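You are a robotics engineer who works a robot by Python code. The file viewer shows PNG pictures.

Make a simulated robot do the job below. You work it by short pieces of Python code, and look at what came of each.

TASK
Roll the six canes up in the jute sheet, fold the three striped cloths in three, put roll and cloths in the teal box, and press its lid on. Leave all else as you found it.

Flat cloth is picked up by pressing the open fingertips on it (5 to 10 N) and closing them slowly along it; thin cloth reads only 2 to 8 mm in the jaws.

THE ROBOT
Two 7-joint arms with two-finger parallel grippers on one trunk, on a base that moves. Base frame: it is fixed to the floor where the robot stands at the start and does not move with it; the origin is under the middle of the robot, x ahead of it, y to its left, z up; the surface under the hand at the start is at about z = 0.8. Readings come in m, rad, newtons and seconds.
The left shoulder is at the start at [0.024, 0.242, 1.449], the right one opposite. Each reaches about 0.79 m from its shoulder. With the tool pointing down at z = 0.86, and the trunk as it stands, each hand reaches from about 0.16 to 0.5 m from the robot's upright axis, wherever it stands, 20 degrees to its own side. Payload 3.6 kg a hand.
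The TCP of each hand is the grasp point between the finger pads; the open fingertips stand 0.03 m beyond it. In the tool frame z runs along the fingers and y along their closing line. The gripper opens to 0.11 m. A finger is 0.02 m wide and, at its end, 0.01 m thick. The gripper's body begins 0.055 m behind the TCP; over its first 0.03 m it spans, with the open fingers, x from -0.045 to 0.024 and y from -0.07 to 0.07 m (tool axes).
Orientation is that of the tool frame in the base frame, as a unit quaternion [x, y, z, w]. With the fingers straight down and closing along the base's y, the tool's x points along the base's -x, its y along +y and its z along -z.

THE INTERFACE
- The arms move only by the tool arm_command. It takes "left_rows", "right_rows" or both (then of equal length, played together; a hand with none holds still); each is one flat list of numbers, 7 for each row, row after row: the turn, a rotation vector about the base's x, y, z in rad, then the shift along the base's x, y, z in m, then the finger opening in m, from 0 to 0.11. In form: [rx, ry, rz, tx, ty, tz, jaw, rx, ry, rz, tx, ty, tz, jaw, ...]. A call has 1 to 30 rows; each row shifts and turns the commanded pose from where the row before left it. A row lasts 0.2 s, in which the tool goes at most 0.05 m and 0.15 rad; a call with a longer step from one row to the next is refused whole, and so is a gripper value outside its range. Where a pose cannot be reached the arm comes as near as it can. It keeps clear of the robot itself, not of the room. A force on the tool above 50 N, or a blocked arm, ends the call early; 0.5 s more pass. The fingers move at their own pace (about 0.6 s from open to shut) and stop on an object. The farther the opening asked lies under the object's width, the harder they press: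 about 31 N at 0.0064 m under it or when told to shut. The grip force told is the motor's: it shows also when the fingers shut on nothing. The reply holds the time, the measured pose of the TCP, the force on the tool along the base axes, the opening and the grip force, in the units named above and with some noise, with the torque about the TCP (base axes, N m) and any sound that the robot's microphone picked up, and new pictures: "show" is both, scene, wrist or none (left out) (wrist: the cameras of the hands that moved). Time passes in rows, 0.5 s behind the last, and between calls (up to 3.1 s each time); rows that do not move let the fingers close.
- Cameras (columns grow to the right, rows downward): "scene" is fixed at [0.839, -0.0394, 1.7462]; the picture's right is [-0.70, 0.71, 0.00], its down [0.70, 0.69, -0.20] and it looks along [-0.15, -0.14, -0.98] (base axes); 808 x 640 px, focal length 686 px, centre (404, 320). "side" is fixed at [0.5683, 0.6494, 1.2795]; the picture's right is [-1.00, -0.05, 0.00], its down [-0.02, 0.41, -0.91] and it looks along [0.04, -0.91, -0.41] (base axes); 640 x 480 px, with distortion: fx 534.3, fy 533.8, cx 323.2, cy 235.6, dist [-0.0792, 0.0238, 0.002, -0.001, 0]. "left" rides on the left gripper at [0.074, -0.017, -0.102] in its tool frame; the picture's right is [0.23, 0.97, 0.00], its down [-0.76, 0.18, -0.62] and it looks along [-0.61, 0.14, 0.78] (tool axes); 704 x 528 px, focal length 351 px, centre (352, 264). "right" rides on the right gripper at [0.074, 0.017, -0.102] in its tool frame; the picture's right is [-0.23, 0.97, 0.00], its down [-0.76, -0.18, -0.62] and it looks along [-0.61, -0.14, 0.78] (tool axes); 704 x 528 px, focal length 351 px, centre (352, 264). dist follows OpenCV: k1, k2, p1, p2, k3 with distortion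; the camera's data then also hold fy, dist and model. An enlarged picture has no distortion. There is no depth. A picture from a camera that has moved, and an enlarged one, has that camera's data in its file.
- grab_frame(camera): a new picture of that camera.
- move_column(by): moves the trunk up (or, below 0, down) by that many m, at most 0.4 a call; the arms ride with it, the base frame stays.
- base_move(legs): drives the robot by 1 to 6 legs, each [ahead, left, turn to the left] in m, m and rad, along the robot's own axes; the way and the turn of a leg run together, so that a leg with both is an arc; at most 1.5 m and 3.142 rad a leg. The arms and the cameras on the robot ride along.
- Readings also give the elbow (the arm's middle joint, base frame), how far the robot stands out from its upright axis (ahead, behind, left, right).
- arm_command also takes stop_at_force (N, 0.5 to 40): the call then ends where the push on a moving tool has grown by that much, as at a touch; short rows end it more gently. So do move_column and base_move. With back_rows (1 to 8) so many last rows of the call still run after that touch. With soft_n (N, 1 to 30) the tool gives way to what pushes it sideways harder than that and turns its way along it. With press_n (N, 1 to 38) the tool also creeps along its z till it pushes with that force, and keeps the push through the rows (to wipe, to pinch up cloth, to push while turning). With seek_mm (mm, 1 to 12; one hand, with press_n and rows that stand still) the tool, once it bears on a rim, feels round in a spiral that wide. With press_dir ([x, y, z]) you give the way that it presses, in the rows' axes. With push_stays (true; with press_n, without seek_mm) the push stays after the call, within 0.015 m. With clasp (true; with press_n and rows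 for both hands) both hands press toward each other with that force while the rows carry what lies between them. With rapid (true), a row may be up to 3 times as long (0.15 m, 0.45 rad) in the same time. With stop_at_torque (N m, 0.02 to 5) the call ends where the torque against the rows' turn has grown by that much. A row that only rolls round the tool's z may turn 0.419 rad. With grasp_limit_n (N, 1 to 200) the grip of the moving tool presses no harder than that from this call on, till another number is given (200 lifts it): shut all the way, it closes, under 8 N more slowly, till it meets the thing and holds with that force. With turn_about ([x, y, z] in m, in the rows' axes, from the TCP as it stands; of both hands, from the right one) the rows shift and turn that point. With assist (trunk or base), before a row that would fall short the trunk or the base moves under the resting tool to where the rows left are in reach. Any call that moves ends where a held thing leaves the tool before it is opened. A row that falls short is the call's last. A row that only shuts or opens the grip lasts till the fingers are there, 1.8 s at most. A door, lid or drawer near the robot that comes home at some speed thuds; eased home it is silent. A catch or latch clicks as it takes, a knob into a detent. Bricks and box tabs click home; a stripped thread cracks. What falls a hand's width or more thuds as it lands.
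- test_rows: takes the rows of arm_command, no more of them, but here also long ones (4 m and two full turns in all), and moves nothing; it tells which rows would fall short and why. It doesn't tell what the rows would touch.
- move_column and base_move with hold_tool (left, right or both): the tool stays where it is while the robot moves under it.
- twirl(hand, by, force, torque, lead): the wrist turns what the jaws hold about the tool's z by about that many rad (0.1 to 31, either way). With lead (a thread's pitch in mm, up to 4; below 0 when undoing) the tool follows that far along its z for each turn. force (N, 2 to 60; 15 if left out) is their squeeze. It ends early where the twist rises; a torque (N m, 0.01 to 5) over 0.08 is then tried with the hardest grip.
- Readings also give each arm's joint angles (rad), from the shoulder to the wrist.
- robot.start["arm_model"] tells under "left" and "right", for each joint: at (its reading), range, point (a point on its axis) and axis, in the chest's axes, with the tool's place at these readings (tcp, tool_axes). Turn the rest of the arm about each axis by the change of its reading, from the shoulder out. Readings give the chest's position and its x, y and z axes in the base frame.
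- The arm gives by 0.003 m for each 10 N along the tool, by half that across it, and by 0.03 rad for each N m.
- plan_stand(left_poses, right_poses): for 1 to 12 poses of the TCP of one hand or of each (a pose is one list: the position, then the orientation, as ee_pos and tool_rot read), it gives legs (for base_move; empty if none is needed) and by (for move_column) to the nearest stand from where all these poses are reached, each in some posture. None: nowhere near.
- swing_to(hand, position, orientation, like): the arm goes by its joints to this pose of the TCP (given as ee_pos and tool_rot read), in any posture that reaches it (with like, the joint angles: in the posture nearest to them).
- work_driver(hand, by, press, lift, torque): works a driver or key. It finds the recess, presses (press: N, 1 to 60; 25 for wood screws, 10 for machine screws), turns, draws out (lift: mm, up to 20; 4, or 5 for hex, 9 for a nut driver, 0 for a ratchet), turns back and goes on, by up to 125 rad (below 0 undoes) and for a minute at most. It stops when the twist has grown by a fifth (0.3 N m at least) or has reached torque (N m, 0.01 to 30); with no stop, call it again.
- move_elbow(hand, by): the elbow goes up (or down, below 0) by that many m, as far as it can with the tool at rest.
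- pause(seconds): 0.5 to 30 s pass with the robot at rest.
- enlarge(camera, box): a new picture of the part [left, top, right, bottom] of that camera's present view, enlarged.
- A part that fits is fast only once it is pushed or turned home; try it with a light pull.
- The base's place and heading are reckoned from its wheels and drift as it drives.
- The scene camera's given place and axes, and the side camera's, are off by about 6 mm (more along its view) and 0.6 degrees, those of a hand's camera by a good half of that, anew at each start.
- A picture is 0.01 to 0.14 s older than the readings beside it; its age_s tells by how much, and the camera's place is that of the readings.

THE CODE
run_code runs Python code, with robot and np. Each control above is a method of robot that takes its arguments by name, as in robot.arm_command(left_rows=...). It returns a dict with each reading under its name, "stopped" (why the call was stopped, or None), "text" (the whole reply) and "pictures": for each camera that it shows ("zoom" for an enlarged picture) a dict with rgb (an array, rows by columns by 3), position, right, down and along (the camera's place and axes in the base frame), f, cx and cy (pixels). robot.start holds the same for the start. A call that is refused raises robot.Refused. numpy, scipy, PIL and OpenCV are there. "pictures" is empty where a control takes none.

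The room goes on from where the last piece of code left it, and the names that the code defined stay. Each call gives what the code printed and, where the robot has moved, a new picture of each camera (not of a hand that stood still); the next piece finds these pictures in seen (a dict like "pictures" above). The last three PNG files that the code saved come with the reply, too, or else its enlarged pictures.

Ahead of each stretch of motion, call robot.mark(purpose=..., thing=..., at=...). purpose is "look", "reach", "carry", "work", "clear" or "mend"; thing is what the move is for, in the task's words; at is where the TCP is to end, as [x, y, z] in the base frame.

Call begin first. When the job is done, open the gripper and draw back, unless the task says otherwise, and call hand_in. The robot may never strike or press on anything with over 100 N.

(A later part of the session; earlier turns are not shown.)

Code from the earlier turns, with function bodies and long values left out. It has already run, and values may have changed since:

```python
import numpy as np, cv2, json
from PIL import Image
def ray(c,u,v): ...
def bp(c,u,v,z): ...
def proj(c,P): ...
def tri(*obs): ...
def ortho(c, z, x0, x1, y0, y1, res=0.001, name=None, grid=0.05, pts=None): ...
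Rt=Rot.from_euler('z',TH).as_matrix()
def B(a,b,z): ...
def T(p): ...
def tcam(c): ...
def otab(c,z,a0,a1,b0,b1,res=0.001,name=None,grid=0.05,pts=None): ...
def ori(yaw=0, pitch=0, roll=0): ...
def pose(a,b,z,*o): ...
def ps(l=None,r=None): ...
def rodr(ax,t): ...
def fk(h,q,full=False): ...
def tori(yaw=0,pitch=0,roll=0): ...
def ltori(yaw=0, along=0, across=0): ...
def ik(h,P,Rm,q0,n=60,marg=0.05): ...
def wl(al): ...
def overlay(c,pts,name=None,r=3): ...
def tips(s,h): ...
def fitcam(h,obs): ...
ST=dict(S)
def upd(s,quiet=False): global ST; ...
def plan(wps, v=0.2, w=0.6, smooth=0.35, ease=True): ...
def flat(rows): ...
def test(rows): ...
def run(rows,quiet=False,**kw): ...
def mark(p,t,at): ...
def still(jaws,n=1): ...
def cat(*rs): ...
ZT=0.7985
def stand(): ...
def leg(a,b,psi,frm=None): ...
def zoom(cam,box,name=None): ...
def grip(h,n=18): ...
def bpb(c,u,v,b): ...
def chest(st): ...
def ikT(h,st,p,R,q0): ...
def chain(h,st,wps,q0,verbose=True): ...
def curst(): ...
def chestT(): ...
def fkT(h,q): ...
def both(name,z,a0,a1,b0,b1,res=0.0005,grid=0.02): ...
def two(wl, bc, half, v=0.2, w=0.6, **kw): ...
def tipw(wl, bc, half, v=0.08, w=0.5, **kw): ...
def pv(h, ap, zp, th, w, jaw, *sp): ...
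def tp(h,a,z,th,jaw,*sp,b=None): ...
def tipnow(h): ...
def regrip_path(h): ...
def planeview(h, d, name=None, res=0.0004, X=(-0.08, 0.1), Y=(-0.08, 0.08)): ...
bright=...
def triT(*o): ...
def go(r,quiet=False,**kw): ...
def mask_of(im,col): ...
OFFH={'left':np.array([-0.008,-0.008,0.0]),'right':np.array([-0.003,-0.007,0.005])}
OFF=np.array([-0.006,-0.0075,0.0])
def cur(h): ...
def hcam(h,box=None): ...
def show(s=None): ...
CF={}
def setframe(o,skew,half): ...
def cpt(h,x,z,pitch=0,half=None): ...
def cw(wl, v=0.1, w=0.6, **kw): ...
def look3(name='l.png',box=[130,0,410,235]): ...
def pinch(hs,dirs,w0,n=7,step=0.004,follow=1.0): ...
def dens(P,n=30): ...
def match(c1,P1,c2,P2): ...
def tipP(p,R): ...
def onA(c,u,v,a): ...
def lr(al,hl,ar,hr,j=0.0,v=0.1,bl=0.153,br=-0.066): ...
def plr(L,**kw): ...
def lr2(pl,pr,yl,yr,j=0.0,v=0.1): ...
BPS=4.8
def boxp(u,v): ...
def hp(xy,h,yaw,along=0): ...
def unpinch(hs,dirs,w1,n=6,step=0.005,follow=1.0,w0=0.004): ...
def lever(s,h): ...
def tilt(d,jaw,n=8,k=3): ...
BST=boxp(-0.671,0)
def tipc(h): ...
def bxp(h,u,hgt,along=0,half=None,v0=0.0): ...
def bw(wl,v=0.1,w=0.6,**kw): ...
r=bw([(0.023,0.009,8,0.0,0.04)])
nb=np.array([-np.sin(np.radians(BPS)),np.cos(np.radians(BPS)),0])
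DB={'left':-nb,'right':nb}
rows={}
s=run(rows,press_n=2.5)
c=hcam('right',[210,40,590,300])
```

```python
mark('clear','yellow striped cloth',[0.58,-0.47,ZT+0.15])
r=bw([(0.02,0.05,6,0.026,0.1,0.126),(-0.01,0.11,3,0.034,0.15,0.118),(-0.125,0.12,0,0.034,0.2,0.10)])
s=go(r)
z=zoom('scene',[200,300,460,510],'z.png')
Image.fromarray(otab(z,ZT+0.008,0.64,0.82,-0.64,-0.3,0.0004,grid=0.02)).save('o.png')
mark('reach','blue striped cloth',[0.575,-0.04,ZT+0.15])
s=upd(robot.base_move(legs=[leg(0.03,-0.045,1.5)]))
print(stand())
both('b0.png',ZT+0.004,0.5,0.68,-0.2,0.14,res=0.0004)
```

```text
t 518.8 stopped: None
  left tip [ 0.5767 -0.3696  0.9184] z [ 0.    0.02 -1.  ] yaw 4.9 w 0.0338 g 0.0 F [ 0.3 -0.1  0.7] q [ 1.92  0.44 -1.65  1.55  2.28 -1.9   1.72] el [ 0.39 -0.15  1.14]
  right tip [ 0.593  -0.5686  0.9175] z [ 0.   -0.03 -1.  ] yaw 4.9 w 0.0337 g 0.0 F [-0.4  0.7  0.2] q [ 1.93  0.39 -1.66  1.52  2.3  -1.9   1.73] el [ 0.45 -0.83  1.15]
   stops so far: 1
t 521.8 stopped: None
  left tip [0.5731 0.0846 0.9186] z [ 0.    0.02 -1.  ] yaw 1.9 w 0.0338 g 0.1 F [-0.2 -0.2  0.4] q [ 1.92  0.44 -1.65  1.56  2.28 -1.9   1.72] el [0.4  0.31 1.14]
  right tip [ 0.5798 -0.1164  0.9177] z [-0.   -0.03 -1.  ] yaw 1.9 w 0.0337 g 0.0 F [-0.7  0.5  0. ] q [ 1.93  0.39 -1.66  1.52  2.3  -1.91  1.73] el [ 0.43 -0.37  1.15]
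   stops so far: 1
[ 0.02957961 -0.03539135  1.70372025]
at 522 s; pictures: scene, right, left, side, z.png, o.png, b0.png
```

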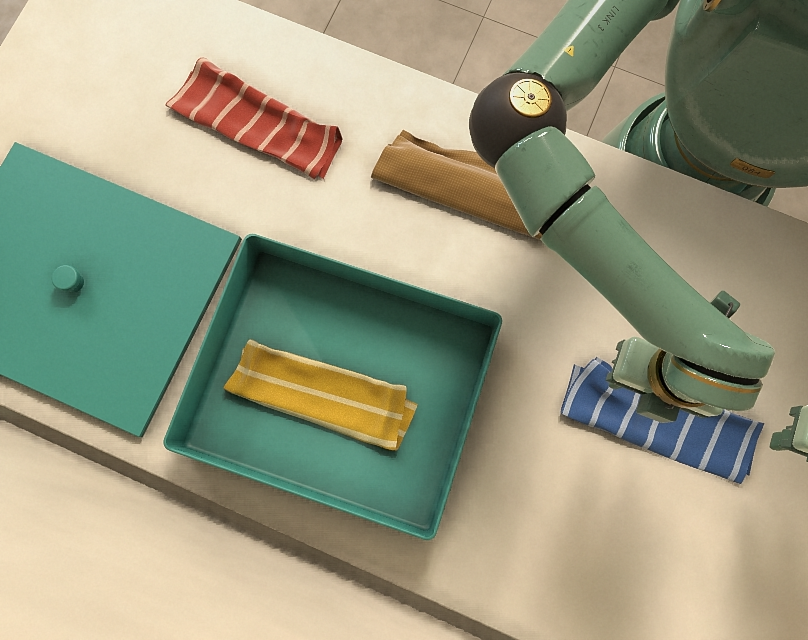

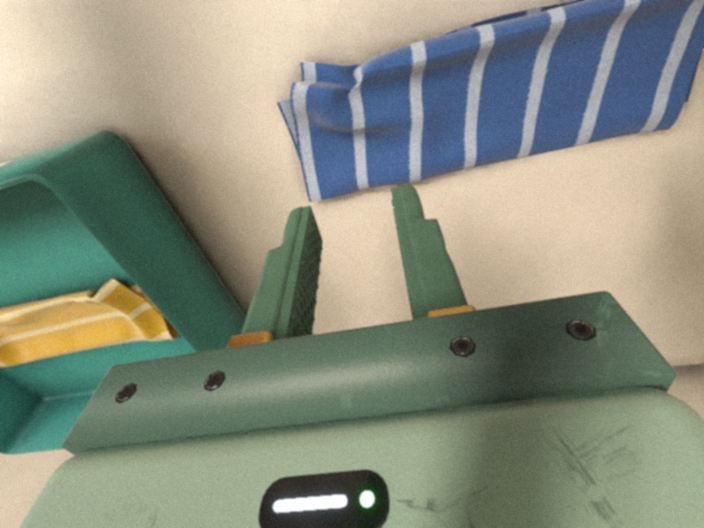

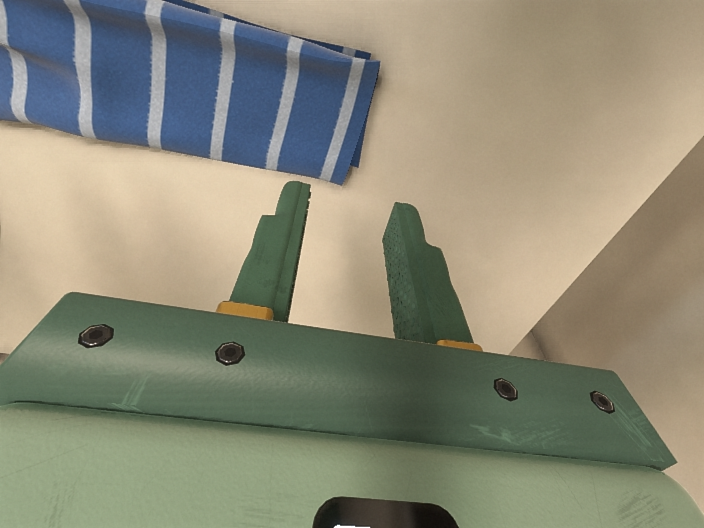

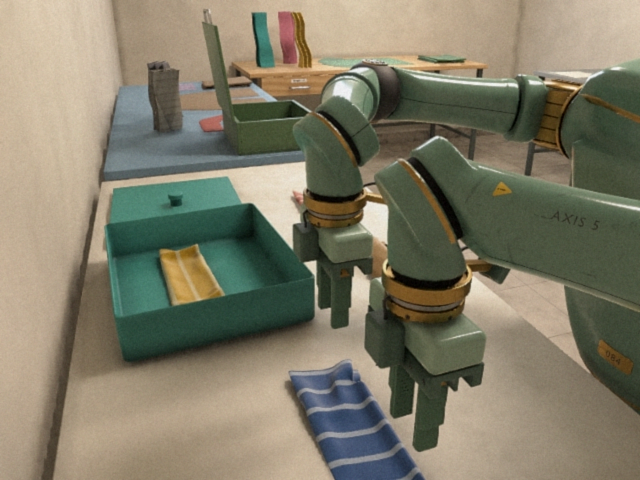

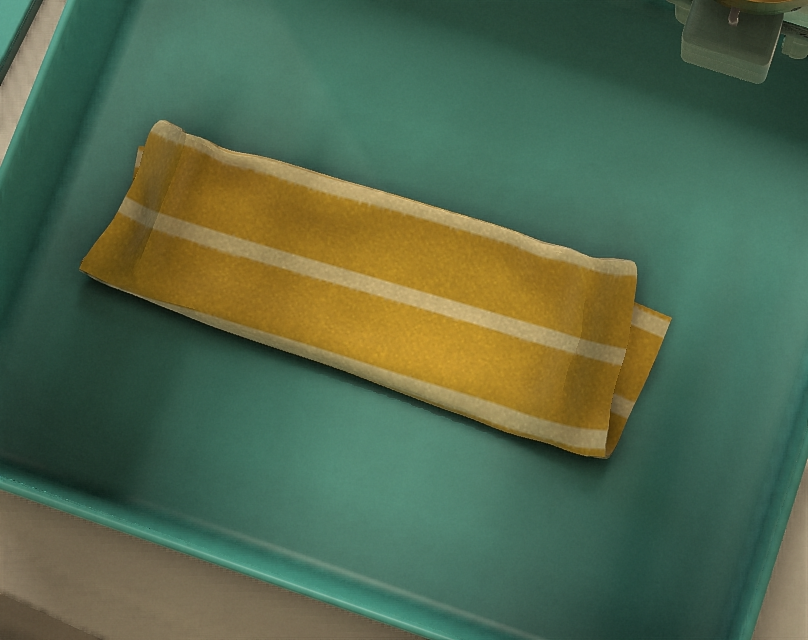

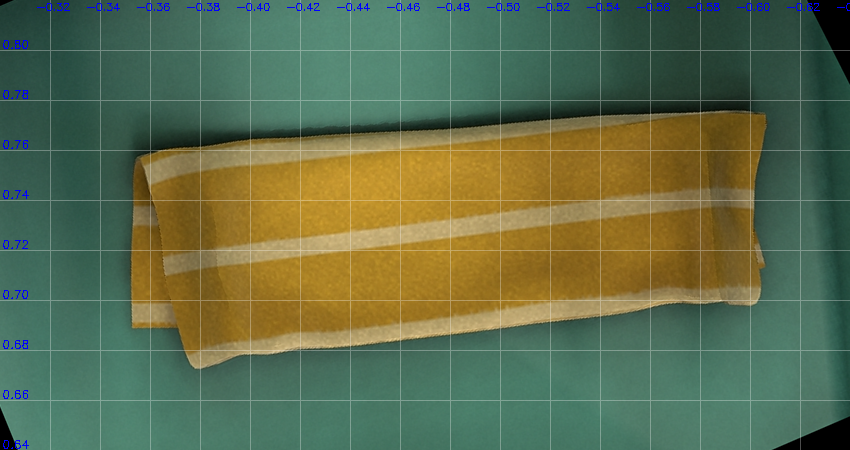

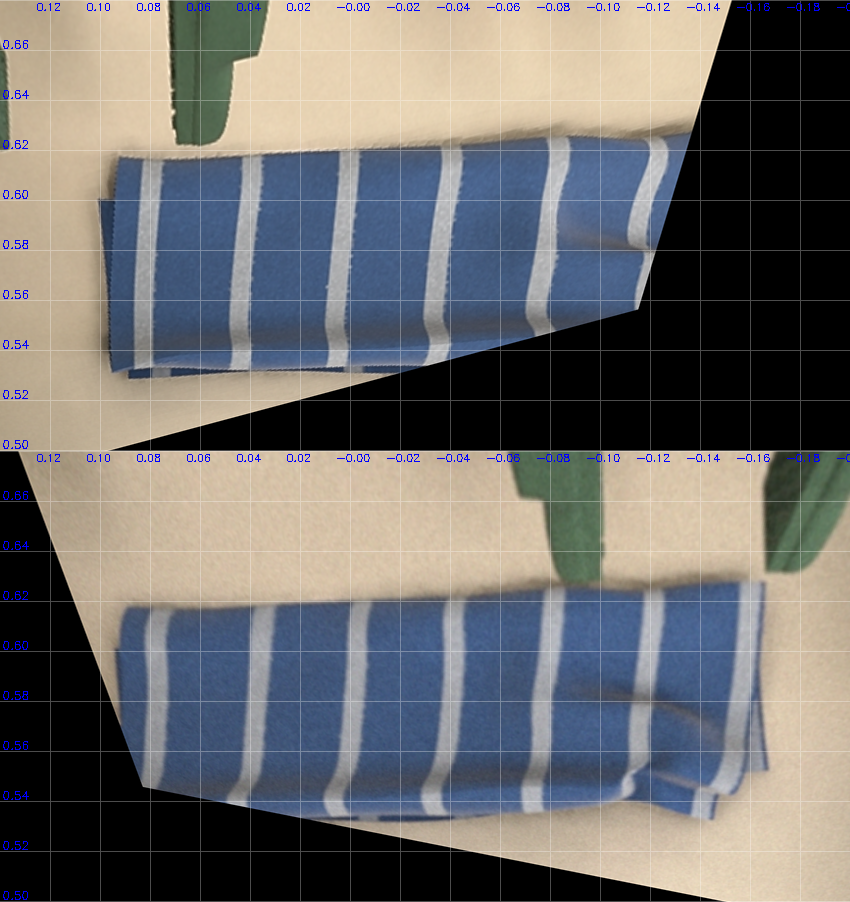

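```python
c=hcam('right',[260,30,460,210]); bright(c,'r.png',0.7)
c2=zoom('side',[280,350,380,425]); bright(c2,'zs.png',0.7)
c3=zoom('scene',[545,340,645,430]); bright(c3,'z.png',0.7)
```

```text
at 522 s; pictures: r.png, zs.png, z.png
```

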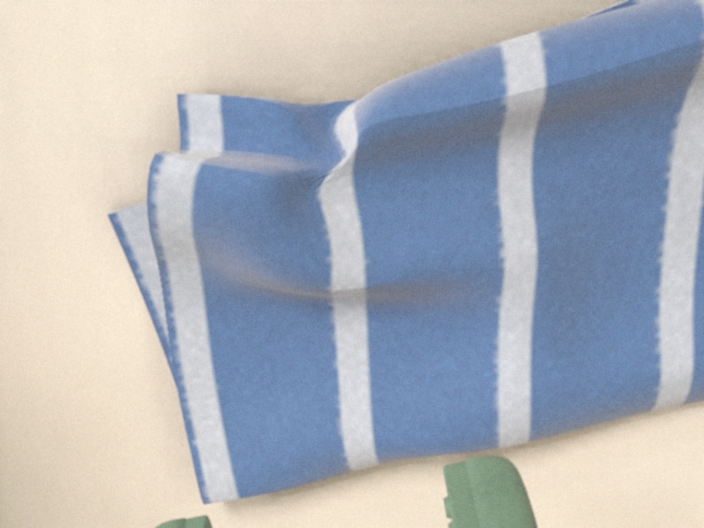

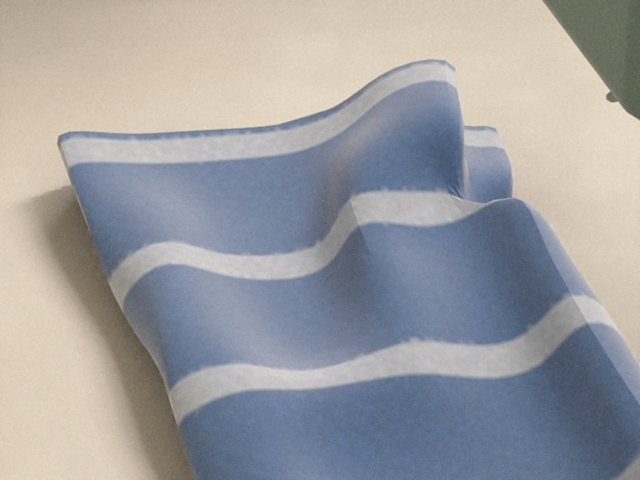

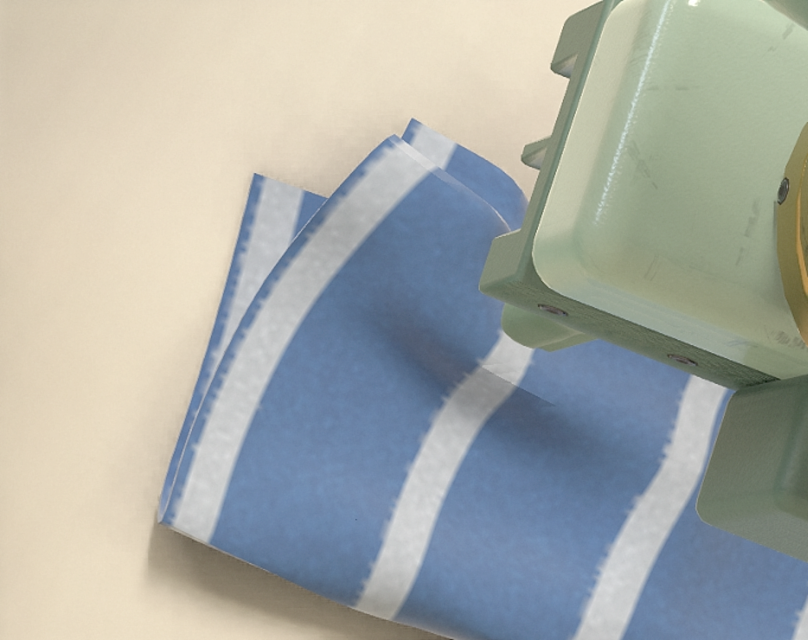

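```python
setframe((0.541,-0.0235),1.6,0.069)
mark('reach','blue striped cloth',[0.541,-0.0235,ZT+0.034])
W={'left':[hp((0.56,0.075),0.09,-45)+(0.032,0.12),cpt('left',0,0.05)+(0.03,0.12),cpt('left',0,0.028)+(0.03,0.08)],
   'right':[hp((0.565,-0.118),0.09,47)+(0.032,0.12),cpt('right',0,0.05)+(0.03,0.12),cpt('right',0,0.028)+(0.03,0.08)]}
s=go(plan(W,0.1,0.7))
both('b0.png',ZT+0.008,0.49,0.65,-0.2,0.14,res=0.0004)
```

```text
t 525.5 stopped: None
  left tip [0.539  0.0455 0.8263] z [ 0.  0. -1.] yaw -88.4 w 0.0308 g 0.0 F [ 0.  -0.5  0.3] q [ 1.51  0.38 -1.41  1.65  1.99 -2.02  0.34] el [0.4  0.3  1.03]
  right tip [ 0.5432 -0.0918  0.8268] z [ 0.  0. -1.] yaw 91.7 w 0.0307 g 0.1 F [-0.7  0.5 -0.1] q [ 1.53  0.38 -1.41  1.65  2.   -2.02  0.34] el [ 0.42 -0.37  1.04]
   stops so far: 1
at 526 s; pictures: scene, right, left, side, b0.png
```

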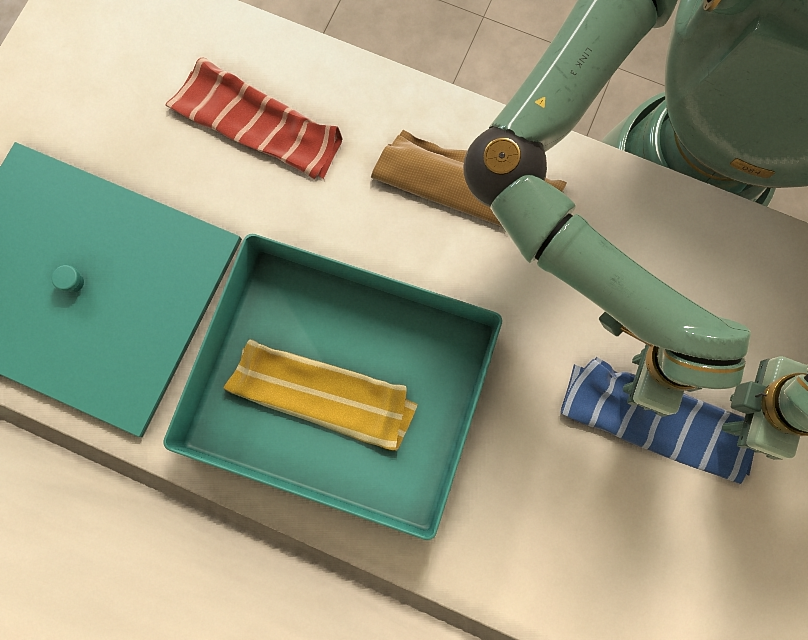

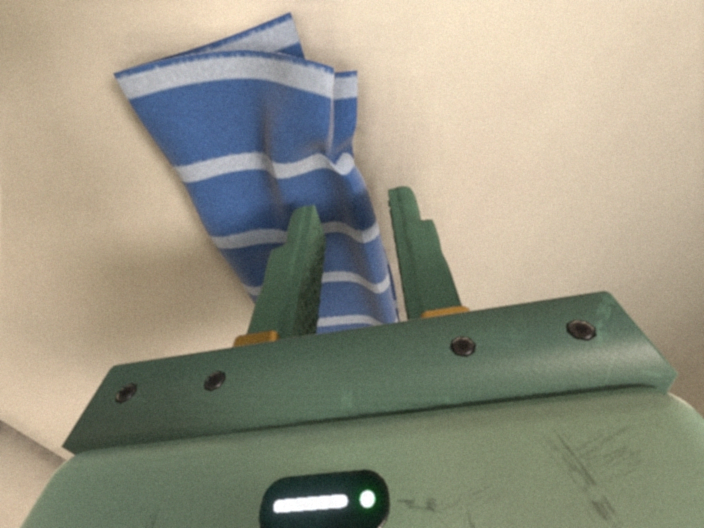

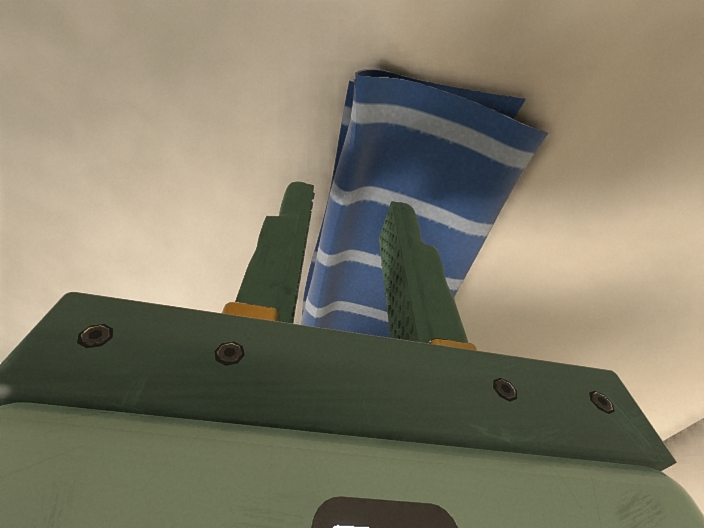

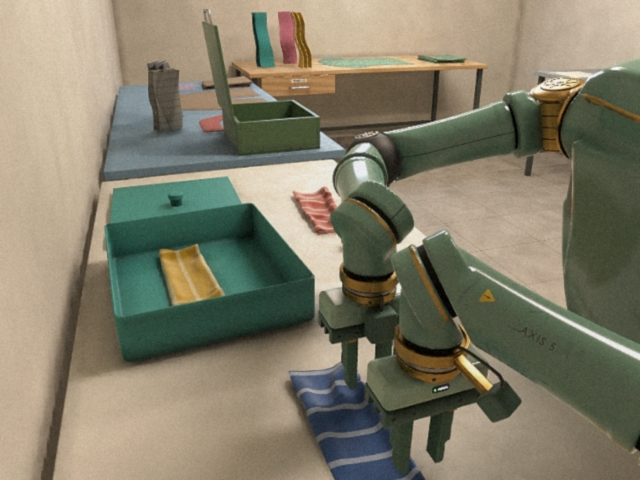

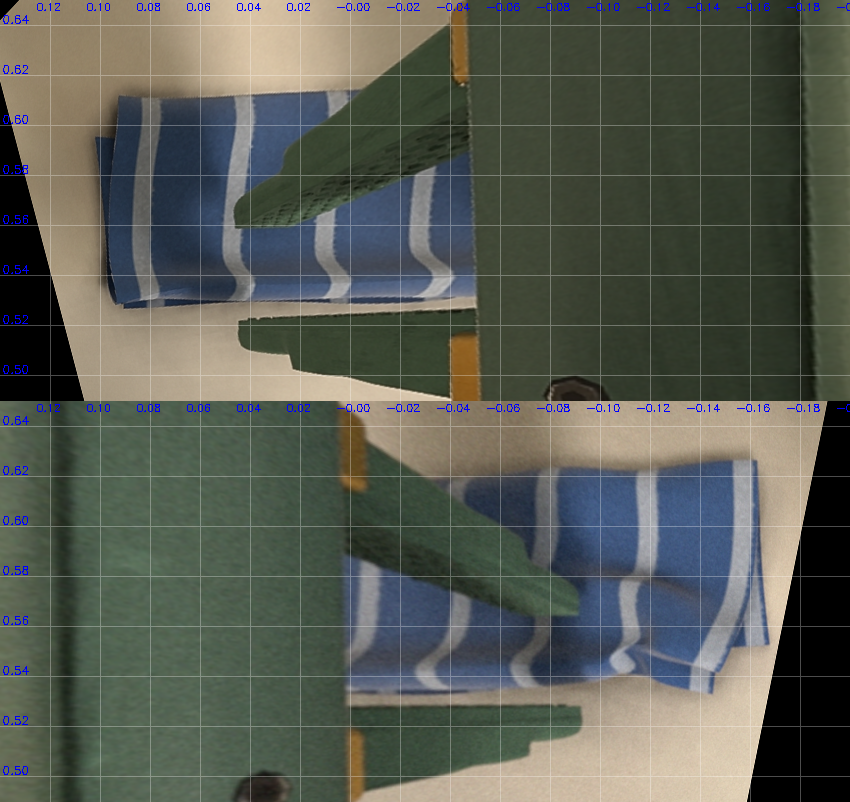

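```python
r=cw([((-0.002,0.0),0.004,0,0.03,0.05)])
s=go(r,quiet=True); print(T(s['left_wrist_force']),T(s['right_wrist_force']))
rr=np.array([[0,0,0,0,0,0,w] for w in (0.024,0.018,0.012,0.0)])
s=run({'left':rr,'right':rr.copy()})
c=hcam('left',[220,40,560,280]); bright(c,'l.png',0.7)
c=hcam('right',[120,10,460,250]); bright(c,'r.png',0.7)
```

```text
[-0.10799904 -0.27988606  0.6       ] [-0.73165914  0.60388319 -0.2       ]
t 534.1 stopped: None
  left tip [0.5369 0.0458 0.8023] z [-0.  0. -1.] yaw -88.4 w 0.002 g 31.4 F [-0.1 -0.3  0.7] q [ 1.46  0.38 -1.41  1.63  1.92 -1.99  0.3 ] el [0.4  0.29 1.02]
  right tip [ 0.5431 -0.0923  0.804 ] z [-0.  0. -1.] yaw 91.7 w 0.0029 g 4.8 F [0.1 0.8 2.3] q [ 1.48  0.38 -1.41  1.63  1.94 -1.99  0.3 ] el [ 0.42 -0.37  1.02]
   stops so far: 1
at 534 s; pictures: scene, right, left, side, l.png, r.png
```

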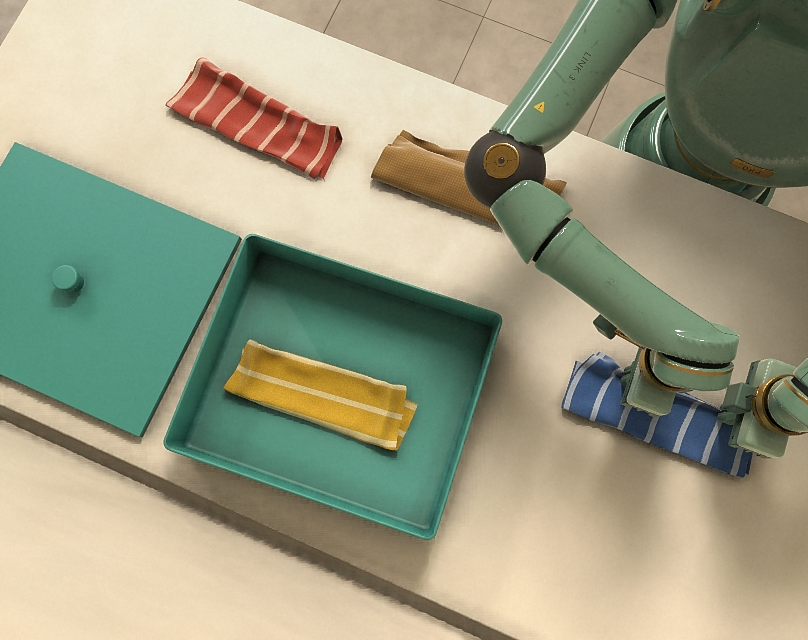

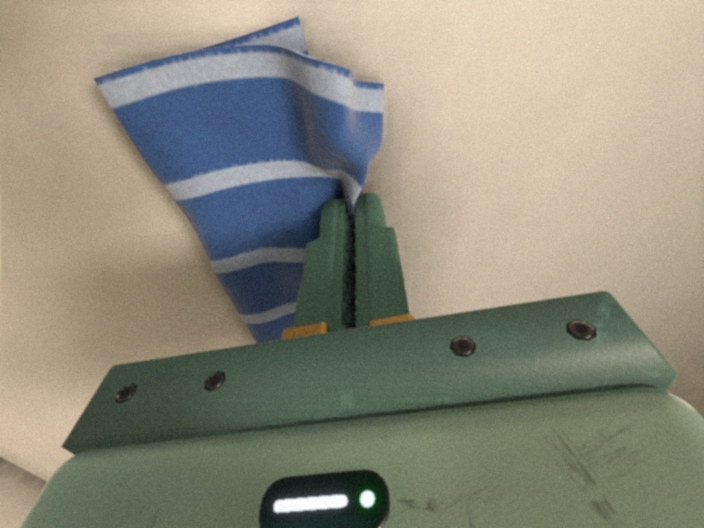

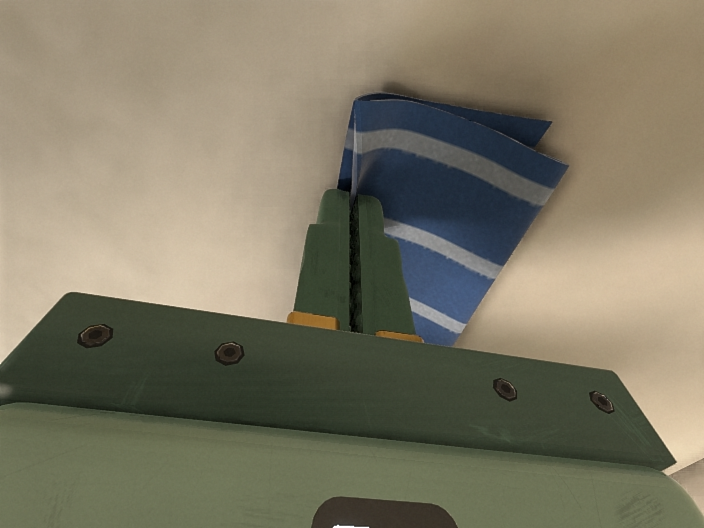

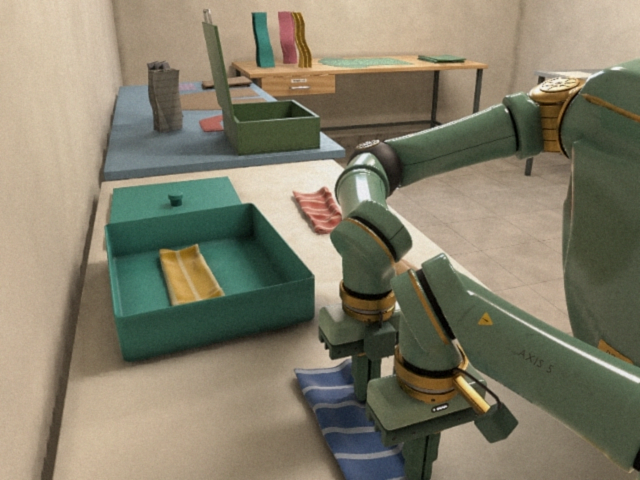

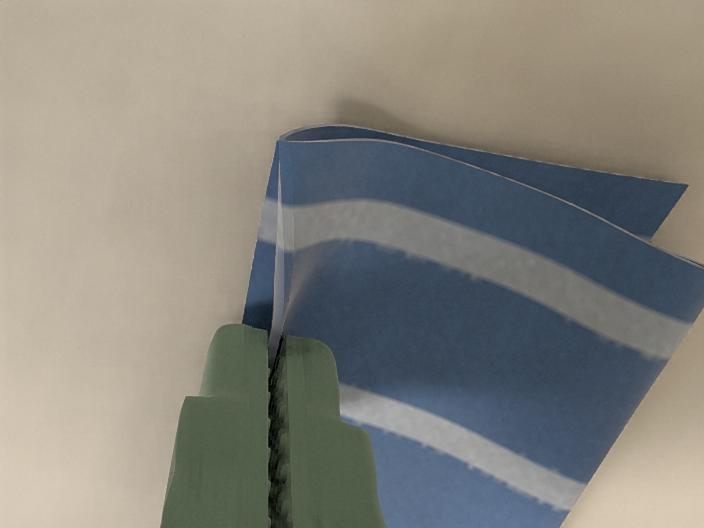

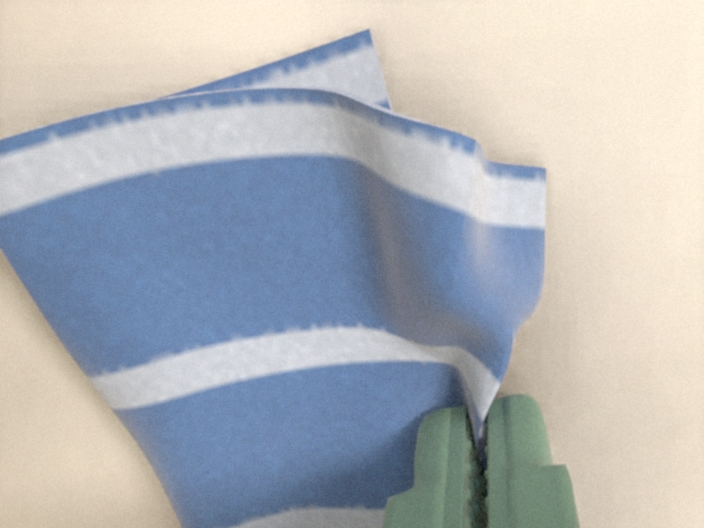

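```python
s=run({'right':np.array([[0,0,0,0,0,0,0.008],[0,0,0,0,0,0,0.0],[0,0,0,0,0,0,0.0]])},quiet=True); print(s['right_width'],s['right_finger_force'])
assert s['right_width']>0.001 and s['right_finger_force']>8
mark('carry','blue striped cloth',[0.56,-0.0235,ZT+0.28])
r=cw([((-0.002,0.0),0.02,0,0.0,0.05),(0.03,0.10,0,0.0,0.1),(0.025,0.255,0,0.0,0.14)])
s=go(r)
zs=zoom('side',[260,190,520,460],'zs.png')
z=zoom('scene',[560,280,808,500],'z.png')
```

```text
0.0023 31.1
t 538.5 stopped: None
  left tip [0.5645 0.0459 1.053 ] z [-0.  0. -1.] yaw -88.3 w 0.002 g 30.9 F [-0.   0.2  0. ] q [ 2.07  0.3  -1.44  1.39  2.64 -2.31  0.41] el [0.41 0.27 1.19]
  right tip [ 0.5687 -0.0919  1.0526] z [ 0. -0. -1.] yaw 91.1 w 0.0022 g 30.9 F [-0.8  0.6 -0.7] q [ 2.08  0.31 -1.44  1.39  2.65 -2.3   0.41] el [ 0.42 -0.34  1.2 ]
   stops so far: 1
at 539 s; pictures: scene, right, left, side, zs.png, z.png
```

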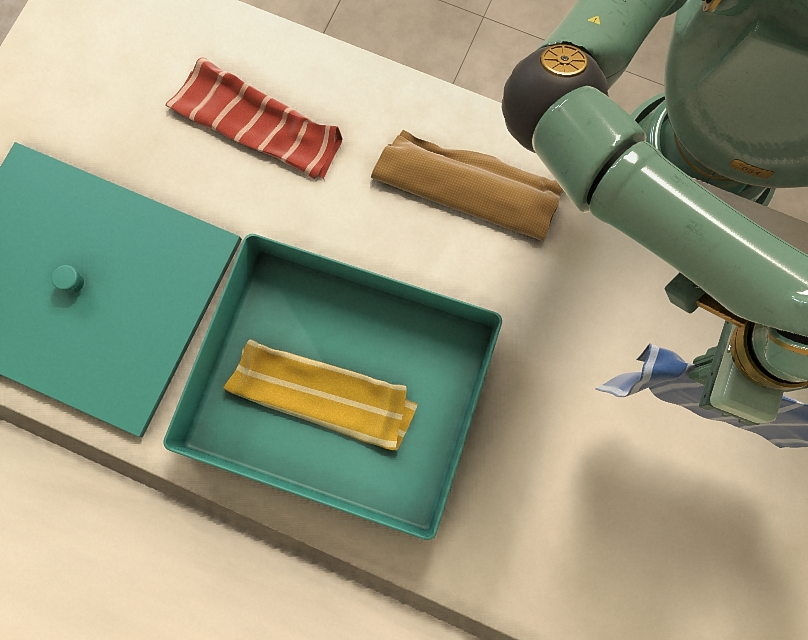

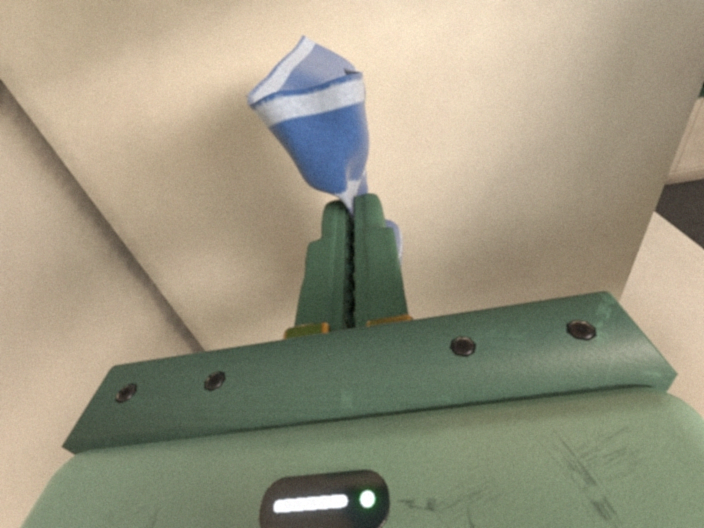

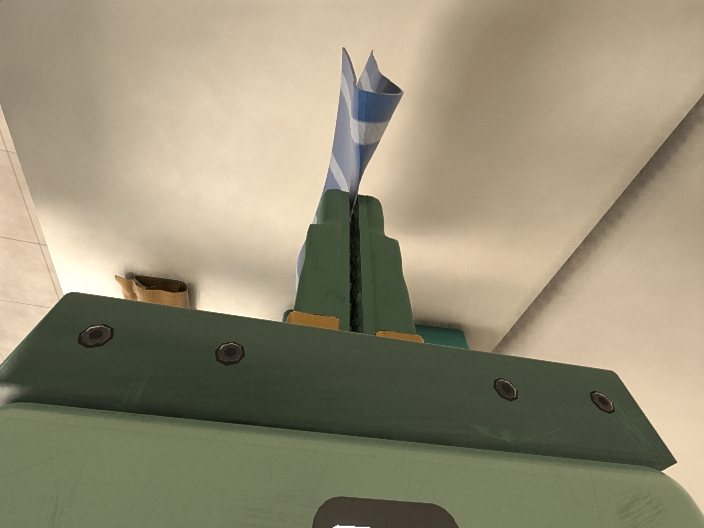

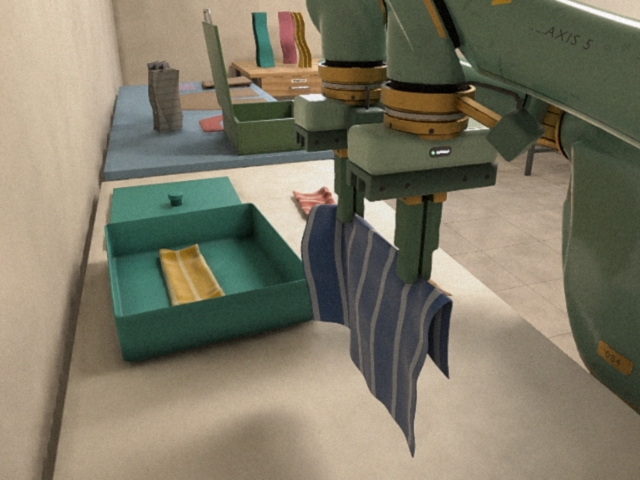

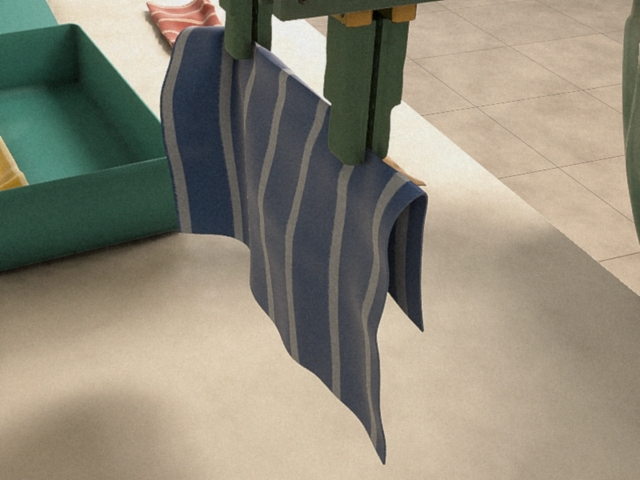

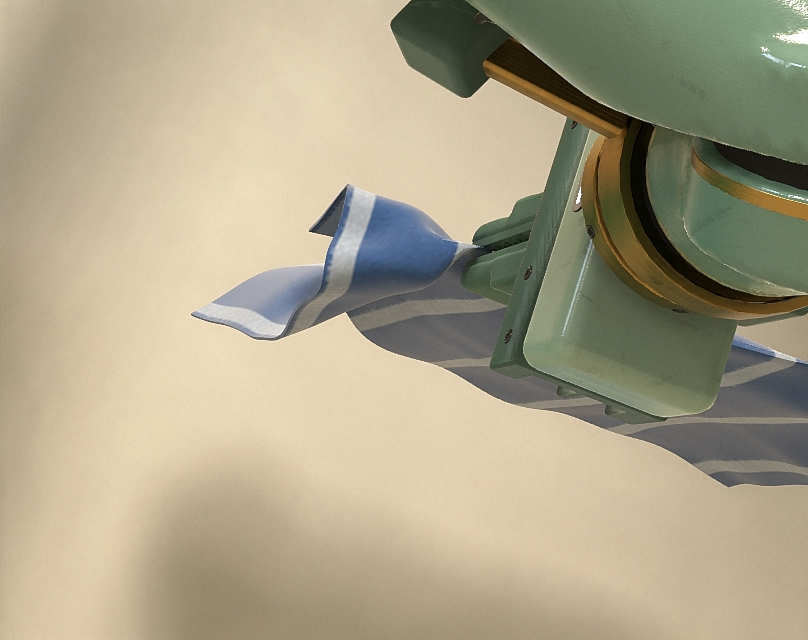

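```python
CFb=dict(CF)
setframe(boxp(0,-0.010),BPS,0.069)
stb=(BST[0],BST[1]-0.01,BPS,1.117)
for h in ('left','right'):
    chain(h,stb,[('start',)+cpt(h,-0.13,0.255),('over',)+cpt(h,-0.06,0.24),('touch',)+cpt(h,-0.05,0.165),('far',)+cpt(h,0.085,0.095,22),('far2',)+cpt(h,0.10,0.095,28),('end',)+cpt(h,0.005,0.025,5)],ST[h+'_joint angles'])
mark('carry','blue striped cloth',[0.575,-0.48,ZT+0.285])
s=upd(robot.base_move(legs=[leg(BST[0],BST[1]-0.002,BPS)]))
print(stand())
zc=zoom('scene',[140,200,540,560])
ims=[otab(hcam('left'),0.877,0.52,0.66,-0.38,-0.24,0.0004,grid=0.02),otab(zc,0.877,0.52,0.66,-0.38,-0.24,0.0004,grid=0.02)]
ims2=[otab(hcam('right'),0.877,0.54,0.68,-0.72,-0.58,0.0004,grid=0.02),otab(zc,0.877,0.54,0.68,-0.72,-0.58,0.0004,grid=0.02)]
Image.fromarray(np.vstack([np.hstack(ims),np.hstack(ims2)])).save('cal.png')
z=zoom('scene',[220,150,520,400],'z.png')
zs=zoom('side',[170,90,390,260],'zs.png')
```

```text
start 0.0 [ 2.04  0.3  -1.43  1.37  2.62 -2.31  0.39] [ 0.41 -0.19  1.19]
over 0.0 [ 1.97  0.13 -1.37  0.94  2.47 -2.36  0.15] [ 0.42 -0.24  1.18]
touch 0.0001 [ 1.81  0.15 -1.34  0.99  2.25 -2.23  0.06] [ 0.43 -0.23  1.13]
far 0.0001 [ 1.71 -0.15 -1.3   0.31  1.54 -1.48 -0.67] [ 0.43 -0.32  1.1 ]
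far2 0.0001 [ 1.69 -0.07 -1.35  0.48  1.45 -1.39 -0.59] [ 0.43 -0.3   1.09]
end 0.0 [ 1.57 -0.02 -1.29  0.61  1.73 -1.79 -0.41] [ 0.43 -0.28  1.06]
start 0.0 [ 2.04  0.3  -1.44  1.37  2.62 -2.3   0.38] [ 0.46 -0.8   1.2 ]
over 0.0 [ 1.97  0.13 -1.38  0.94  2.48 -2.36  0.14] [ 0.46 -0.74  1.18]
touch 0.0001 [ 1.81  0.15 -1.35  0.99  2.26 -2.22  0.05] [ 0.47 -0.75  1.13]
far 0.0001 [ 1.72 -0.15 -1.31  0.31  1.55 -1.48 -0.67] [ 0.46 -0.66  1.1 ]
far2 0.0001 [ 1.69 -0.07 -1.36  0.48  1.46 -1.38 -0.59] [ 0.46 -0.68  1.09]
end 0.0 [ 1.58 -0.02 -1.3   0.61  1.74 -1.79 -0.41] [ 0.46 -0.7   1.06]
t 542.4 stopped: None
  left tip [ 0.5711 -0.4154  1.0534] z [-0. -0. -1.] yaw -85.6 w 0.002 g 30.8 F [-0.3 -0.6  0.4] q [ 2.06  0.31 -1.43  1.39  2.64 -2.3   0.41] el [ 0.4  -0.2   1.19]
  right tip [ 0.5815 -0.5533  1.0529] z [ 0.  0. -1.] yaw 93.8 w 0.0022 g 31.5 F [-0.7  0.5 -0.7] q [ 2.08  0.31 -1.44  1.4   2.65 -2.3   0.41] el [ 0.45 -0.81  1.2 ]
   stops so far: 1
[ 0.04578025 -0.52591115  4.39662188]
at 544 s; pictures: scene, right, left, side, cal.png, z.png, zs.png
```

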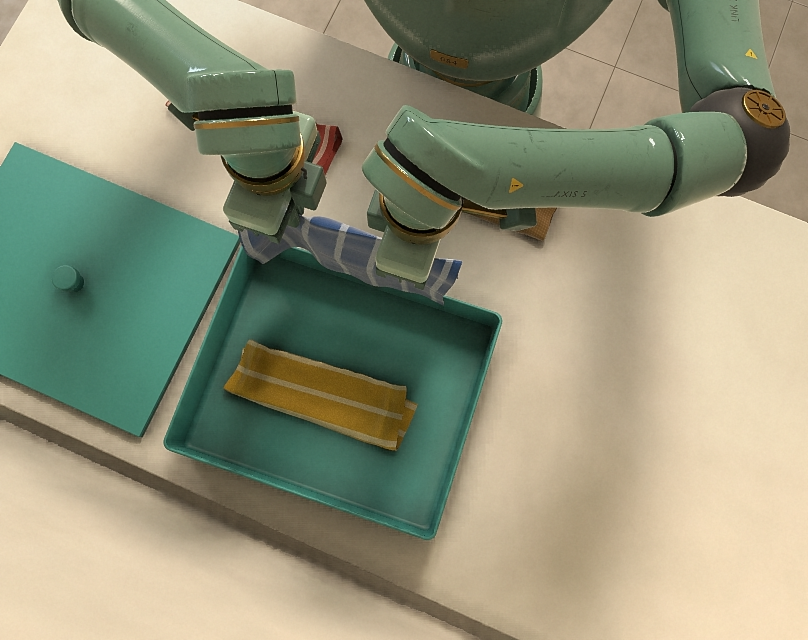

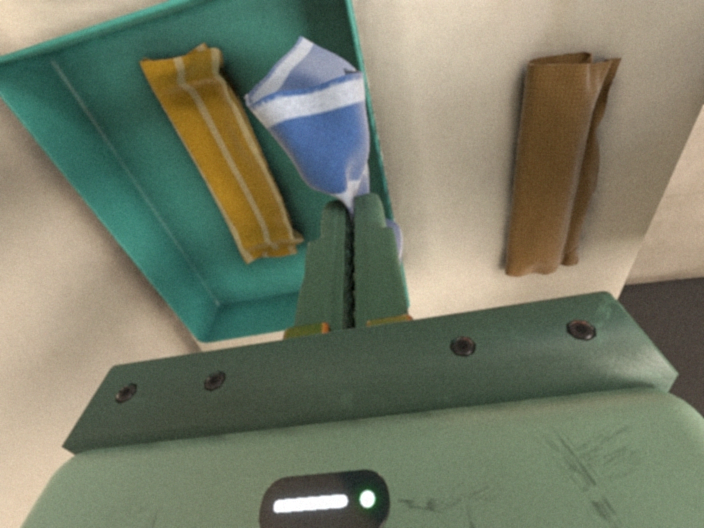

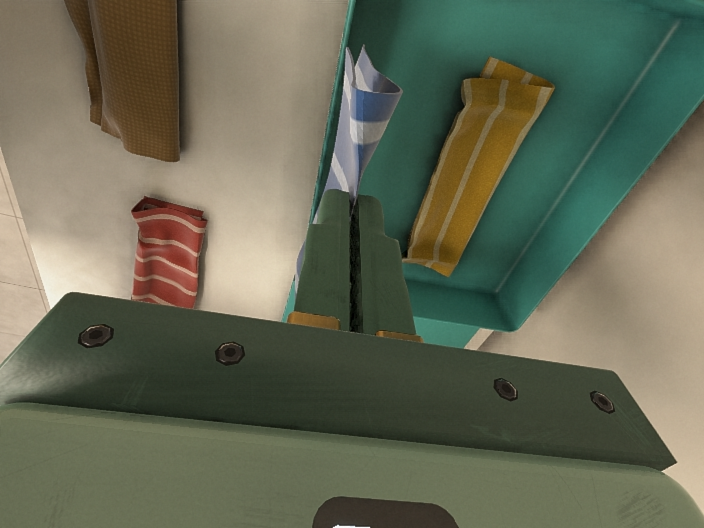

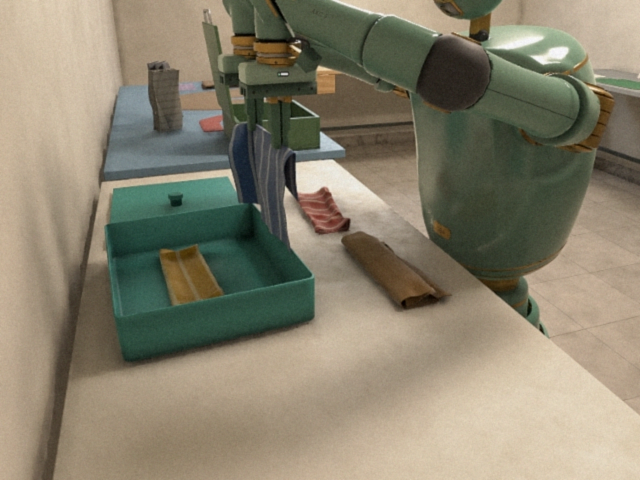

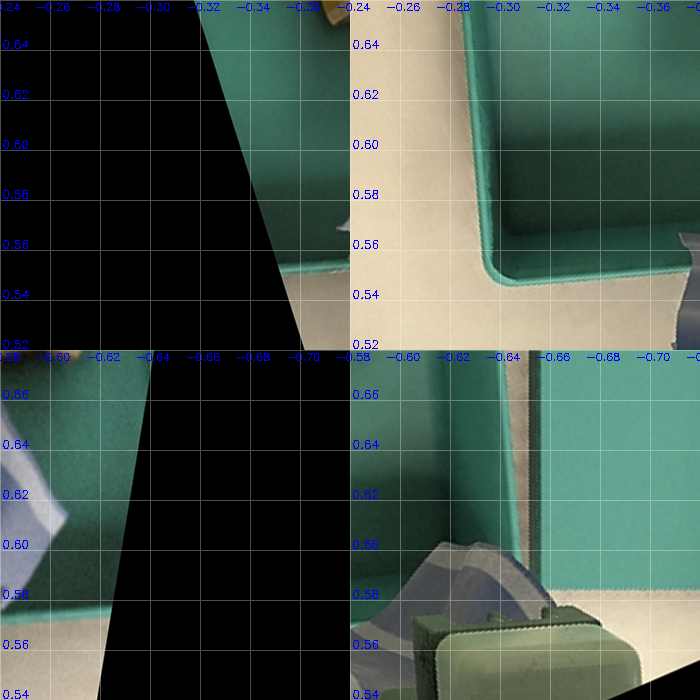

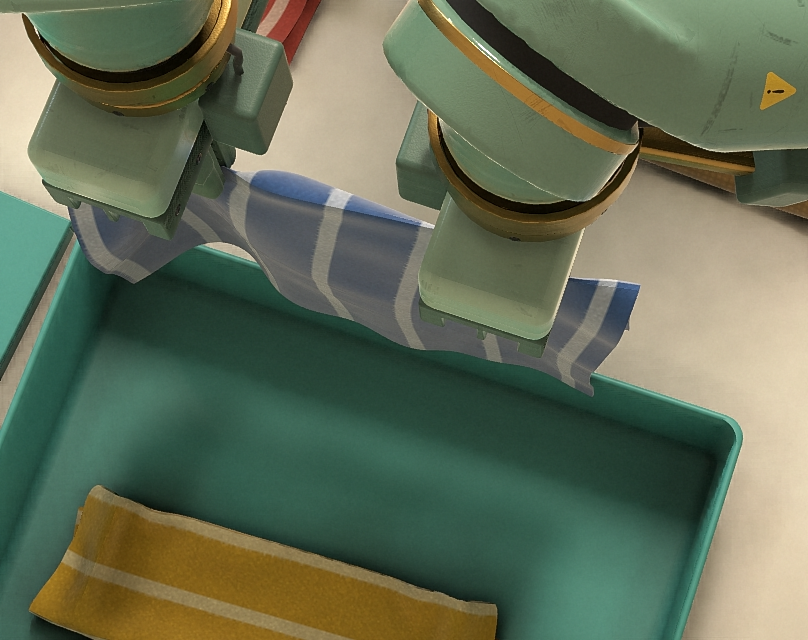

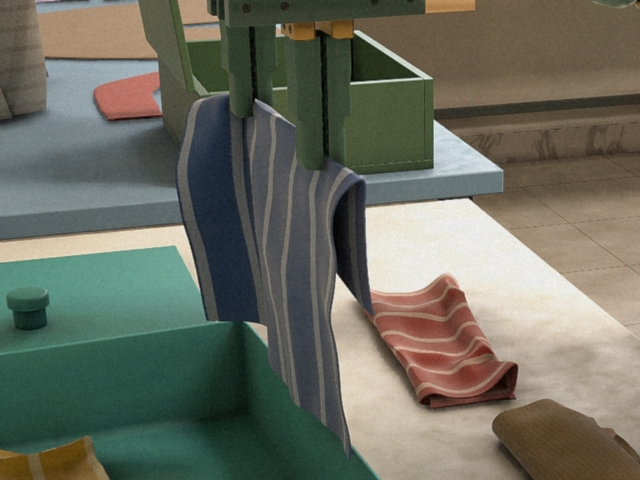

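```python
print('Lcorner',triT((z,593,396),(zs,350,458)))
print('Rcorner',triT((z,134,283),(zs,205,321)))
print('P1 L',triT((z,628,330),(zs,372,316)))
cl=hcam('left'); cr=hcam('right')
print(T(bp(cl,490,57,ZT+0.004)),'scene (0.689,-0.352)')
print(T(bp(cr,140,60,ZT+0.012)),'scene (0.775,-0.606)')
```

```text
Lcorner (array([ 0.5655, -0.3705,  0.8897]), [0.0006, 0.0006])
Rcorner (array([ 0.6074, -0.6045,  0.8978]), [0.0017, 0.0017])
P1 L (array([ 0.5521, -0.3644,  0.9802]), [0.0009, 0.0009])
[ 0.68964462 -0.35586272  0.8025    ] scene (0.689,-0.352)
[ 0.77675762 -0.6092853   0.8105    ] scene (0.775,-0.606)
at 544 s; pictures: none, as the robot has not moved
```

```python
for h in ('left','right'): OFFH[h][1]-=0.0035
OFF[1]-=0.0035
setframe(boxp(0,0.0),BPS,0.069)
mark('carry','blue striped cloth',[0.79,-0.452,ZT+0.125])
r=cw([(-0.07,0.245,0,0.0,0.12),(-0.028,0.215,0,0.0,0.1),(-0.018,0.18,1,0.0,0.07),(0.015,0.165,7,0.0,0.07),(0.055,0.138,17,0.0,0.08),(0.092,0.098,27,0.0,0.08)])
s=go(r)
both('b0.png',ZT+0.01,0.64,0.86,-0.64,-0.3,res=0.0005)
zs=zoom('side',[100,170,300,320],'zs.png')
z=zoom('scene',[170,280,470,530],'z.png')
```

```text
t 548.4 stopped: None
  left tip [ 0.7948 -0.3824  0.8969] z [ 0.45  0.04 -0.89] yaw -85.1 w 0.002 g 31.3 F [-0.  -0.3  0.6] q [ 1.71  0.04 -1.39  0.68  1.51 -1.47 -0.47] el [ 0.43 -0.28  1.09]
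  right tip [ 0.8061 -0.5197  0.8969] z [ 0.45  0.04 -0.89] yaw 94.8 w 0.0022 g 30.8 F [-0.7  0.9 -0.2] q [ 1.74 -0.04 -1.45  0.58  1.56 -1.43 -0.5 ] el [ 0.46 -0.7   1.1 ]
   stops so far: 1
at 548 s; pictures: scene, right, left, side, b0.png, zs.png, z.png
```

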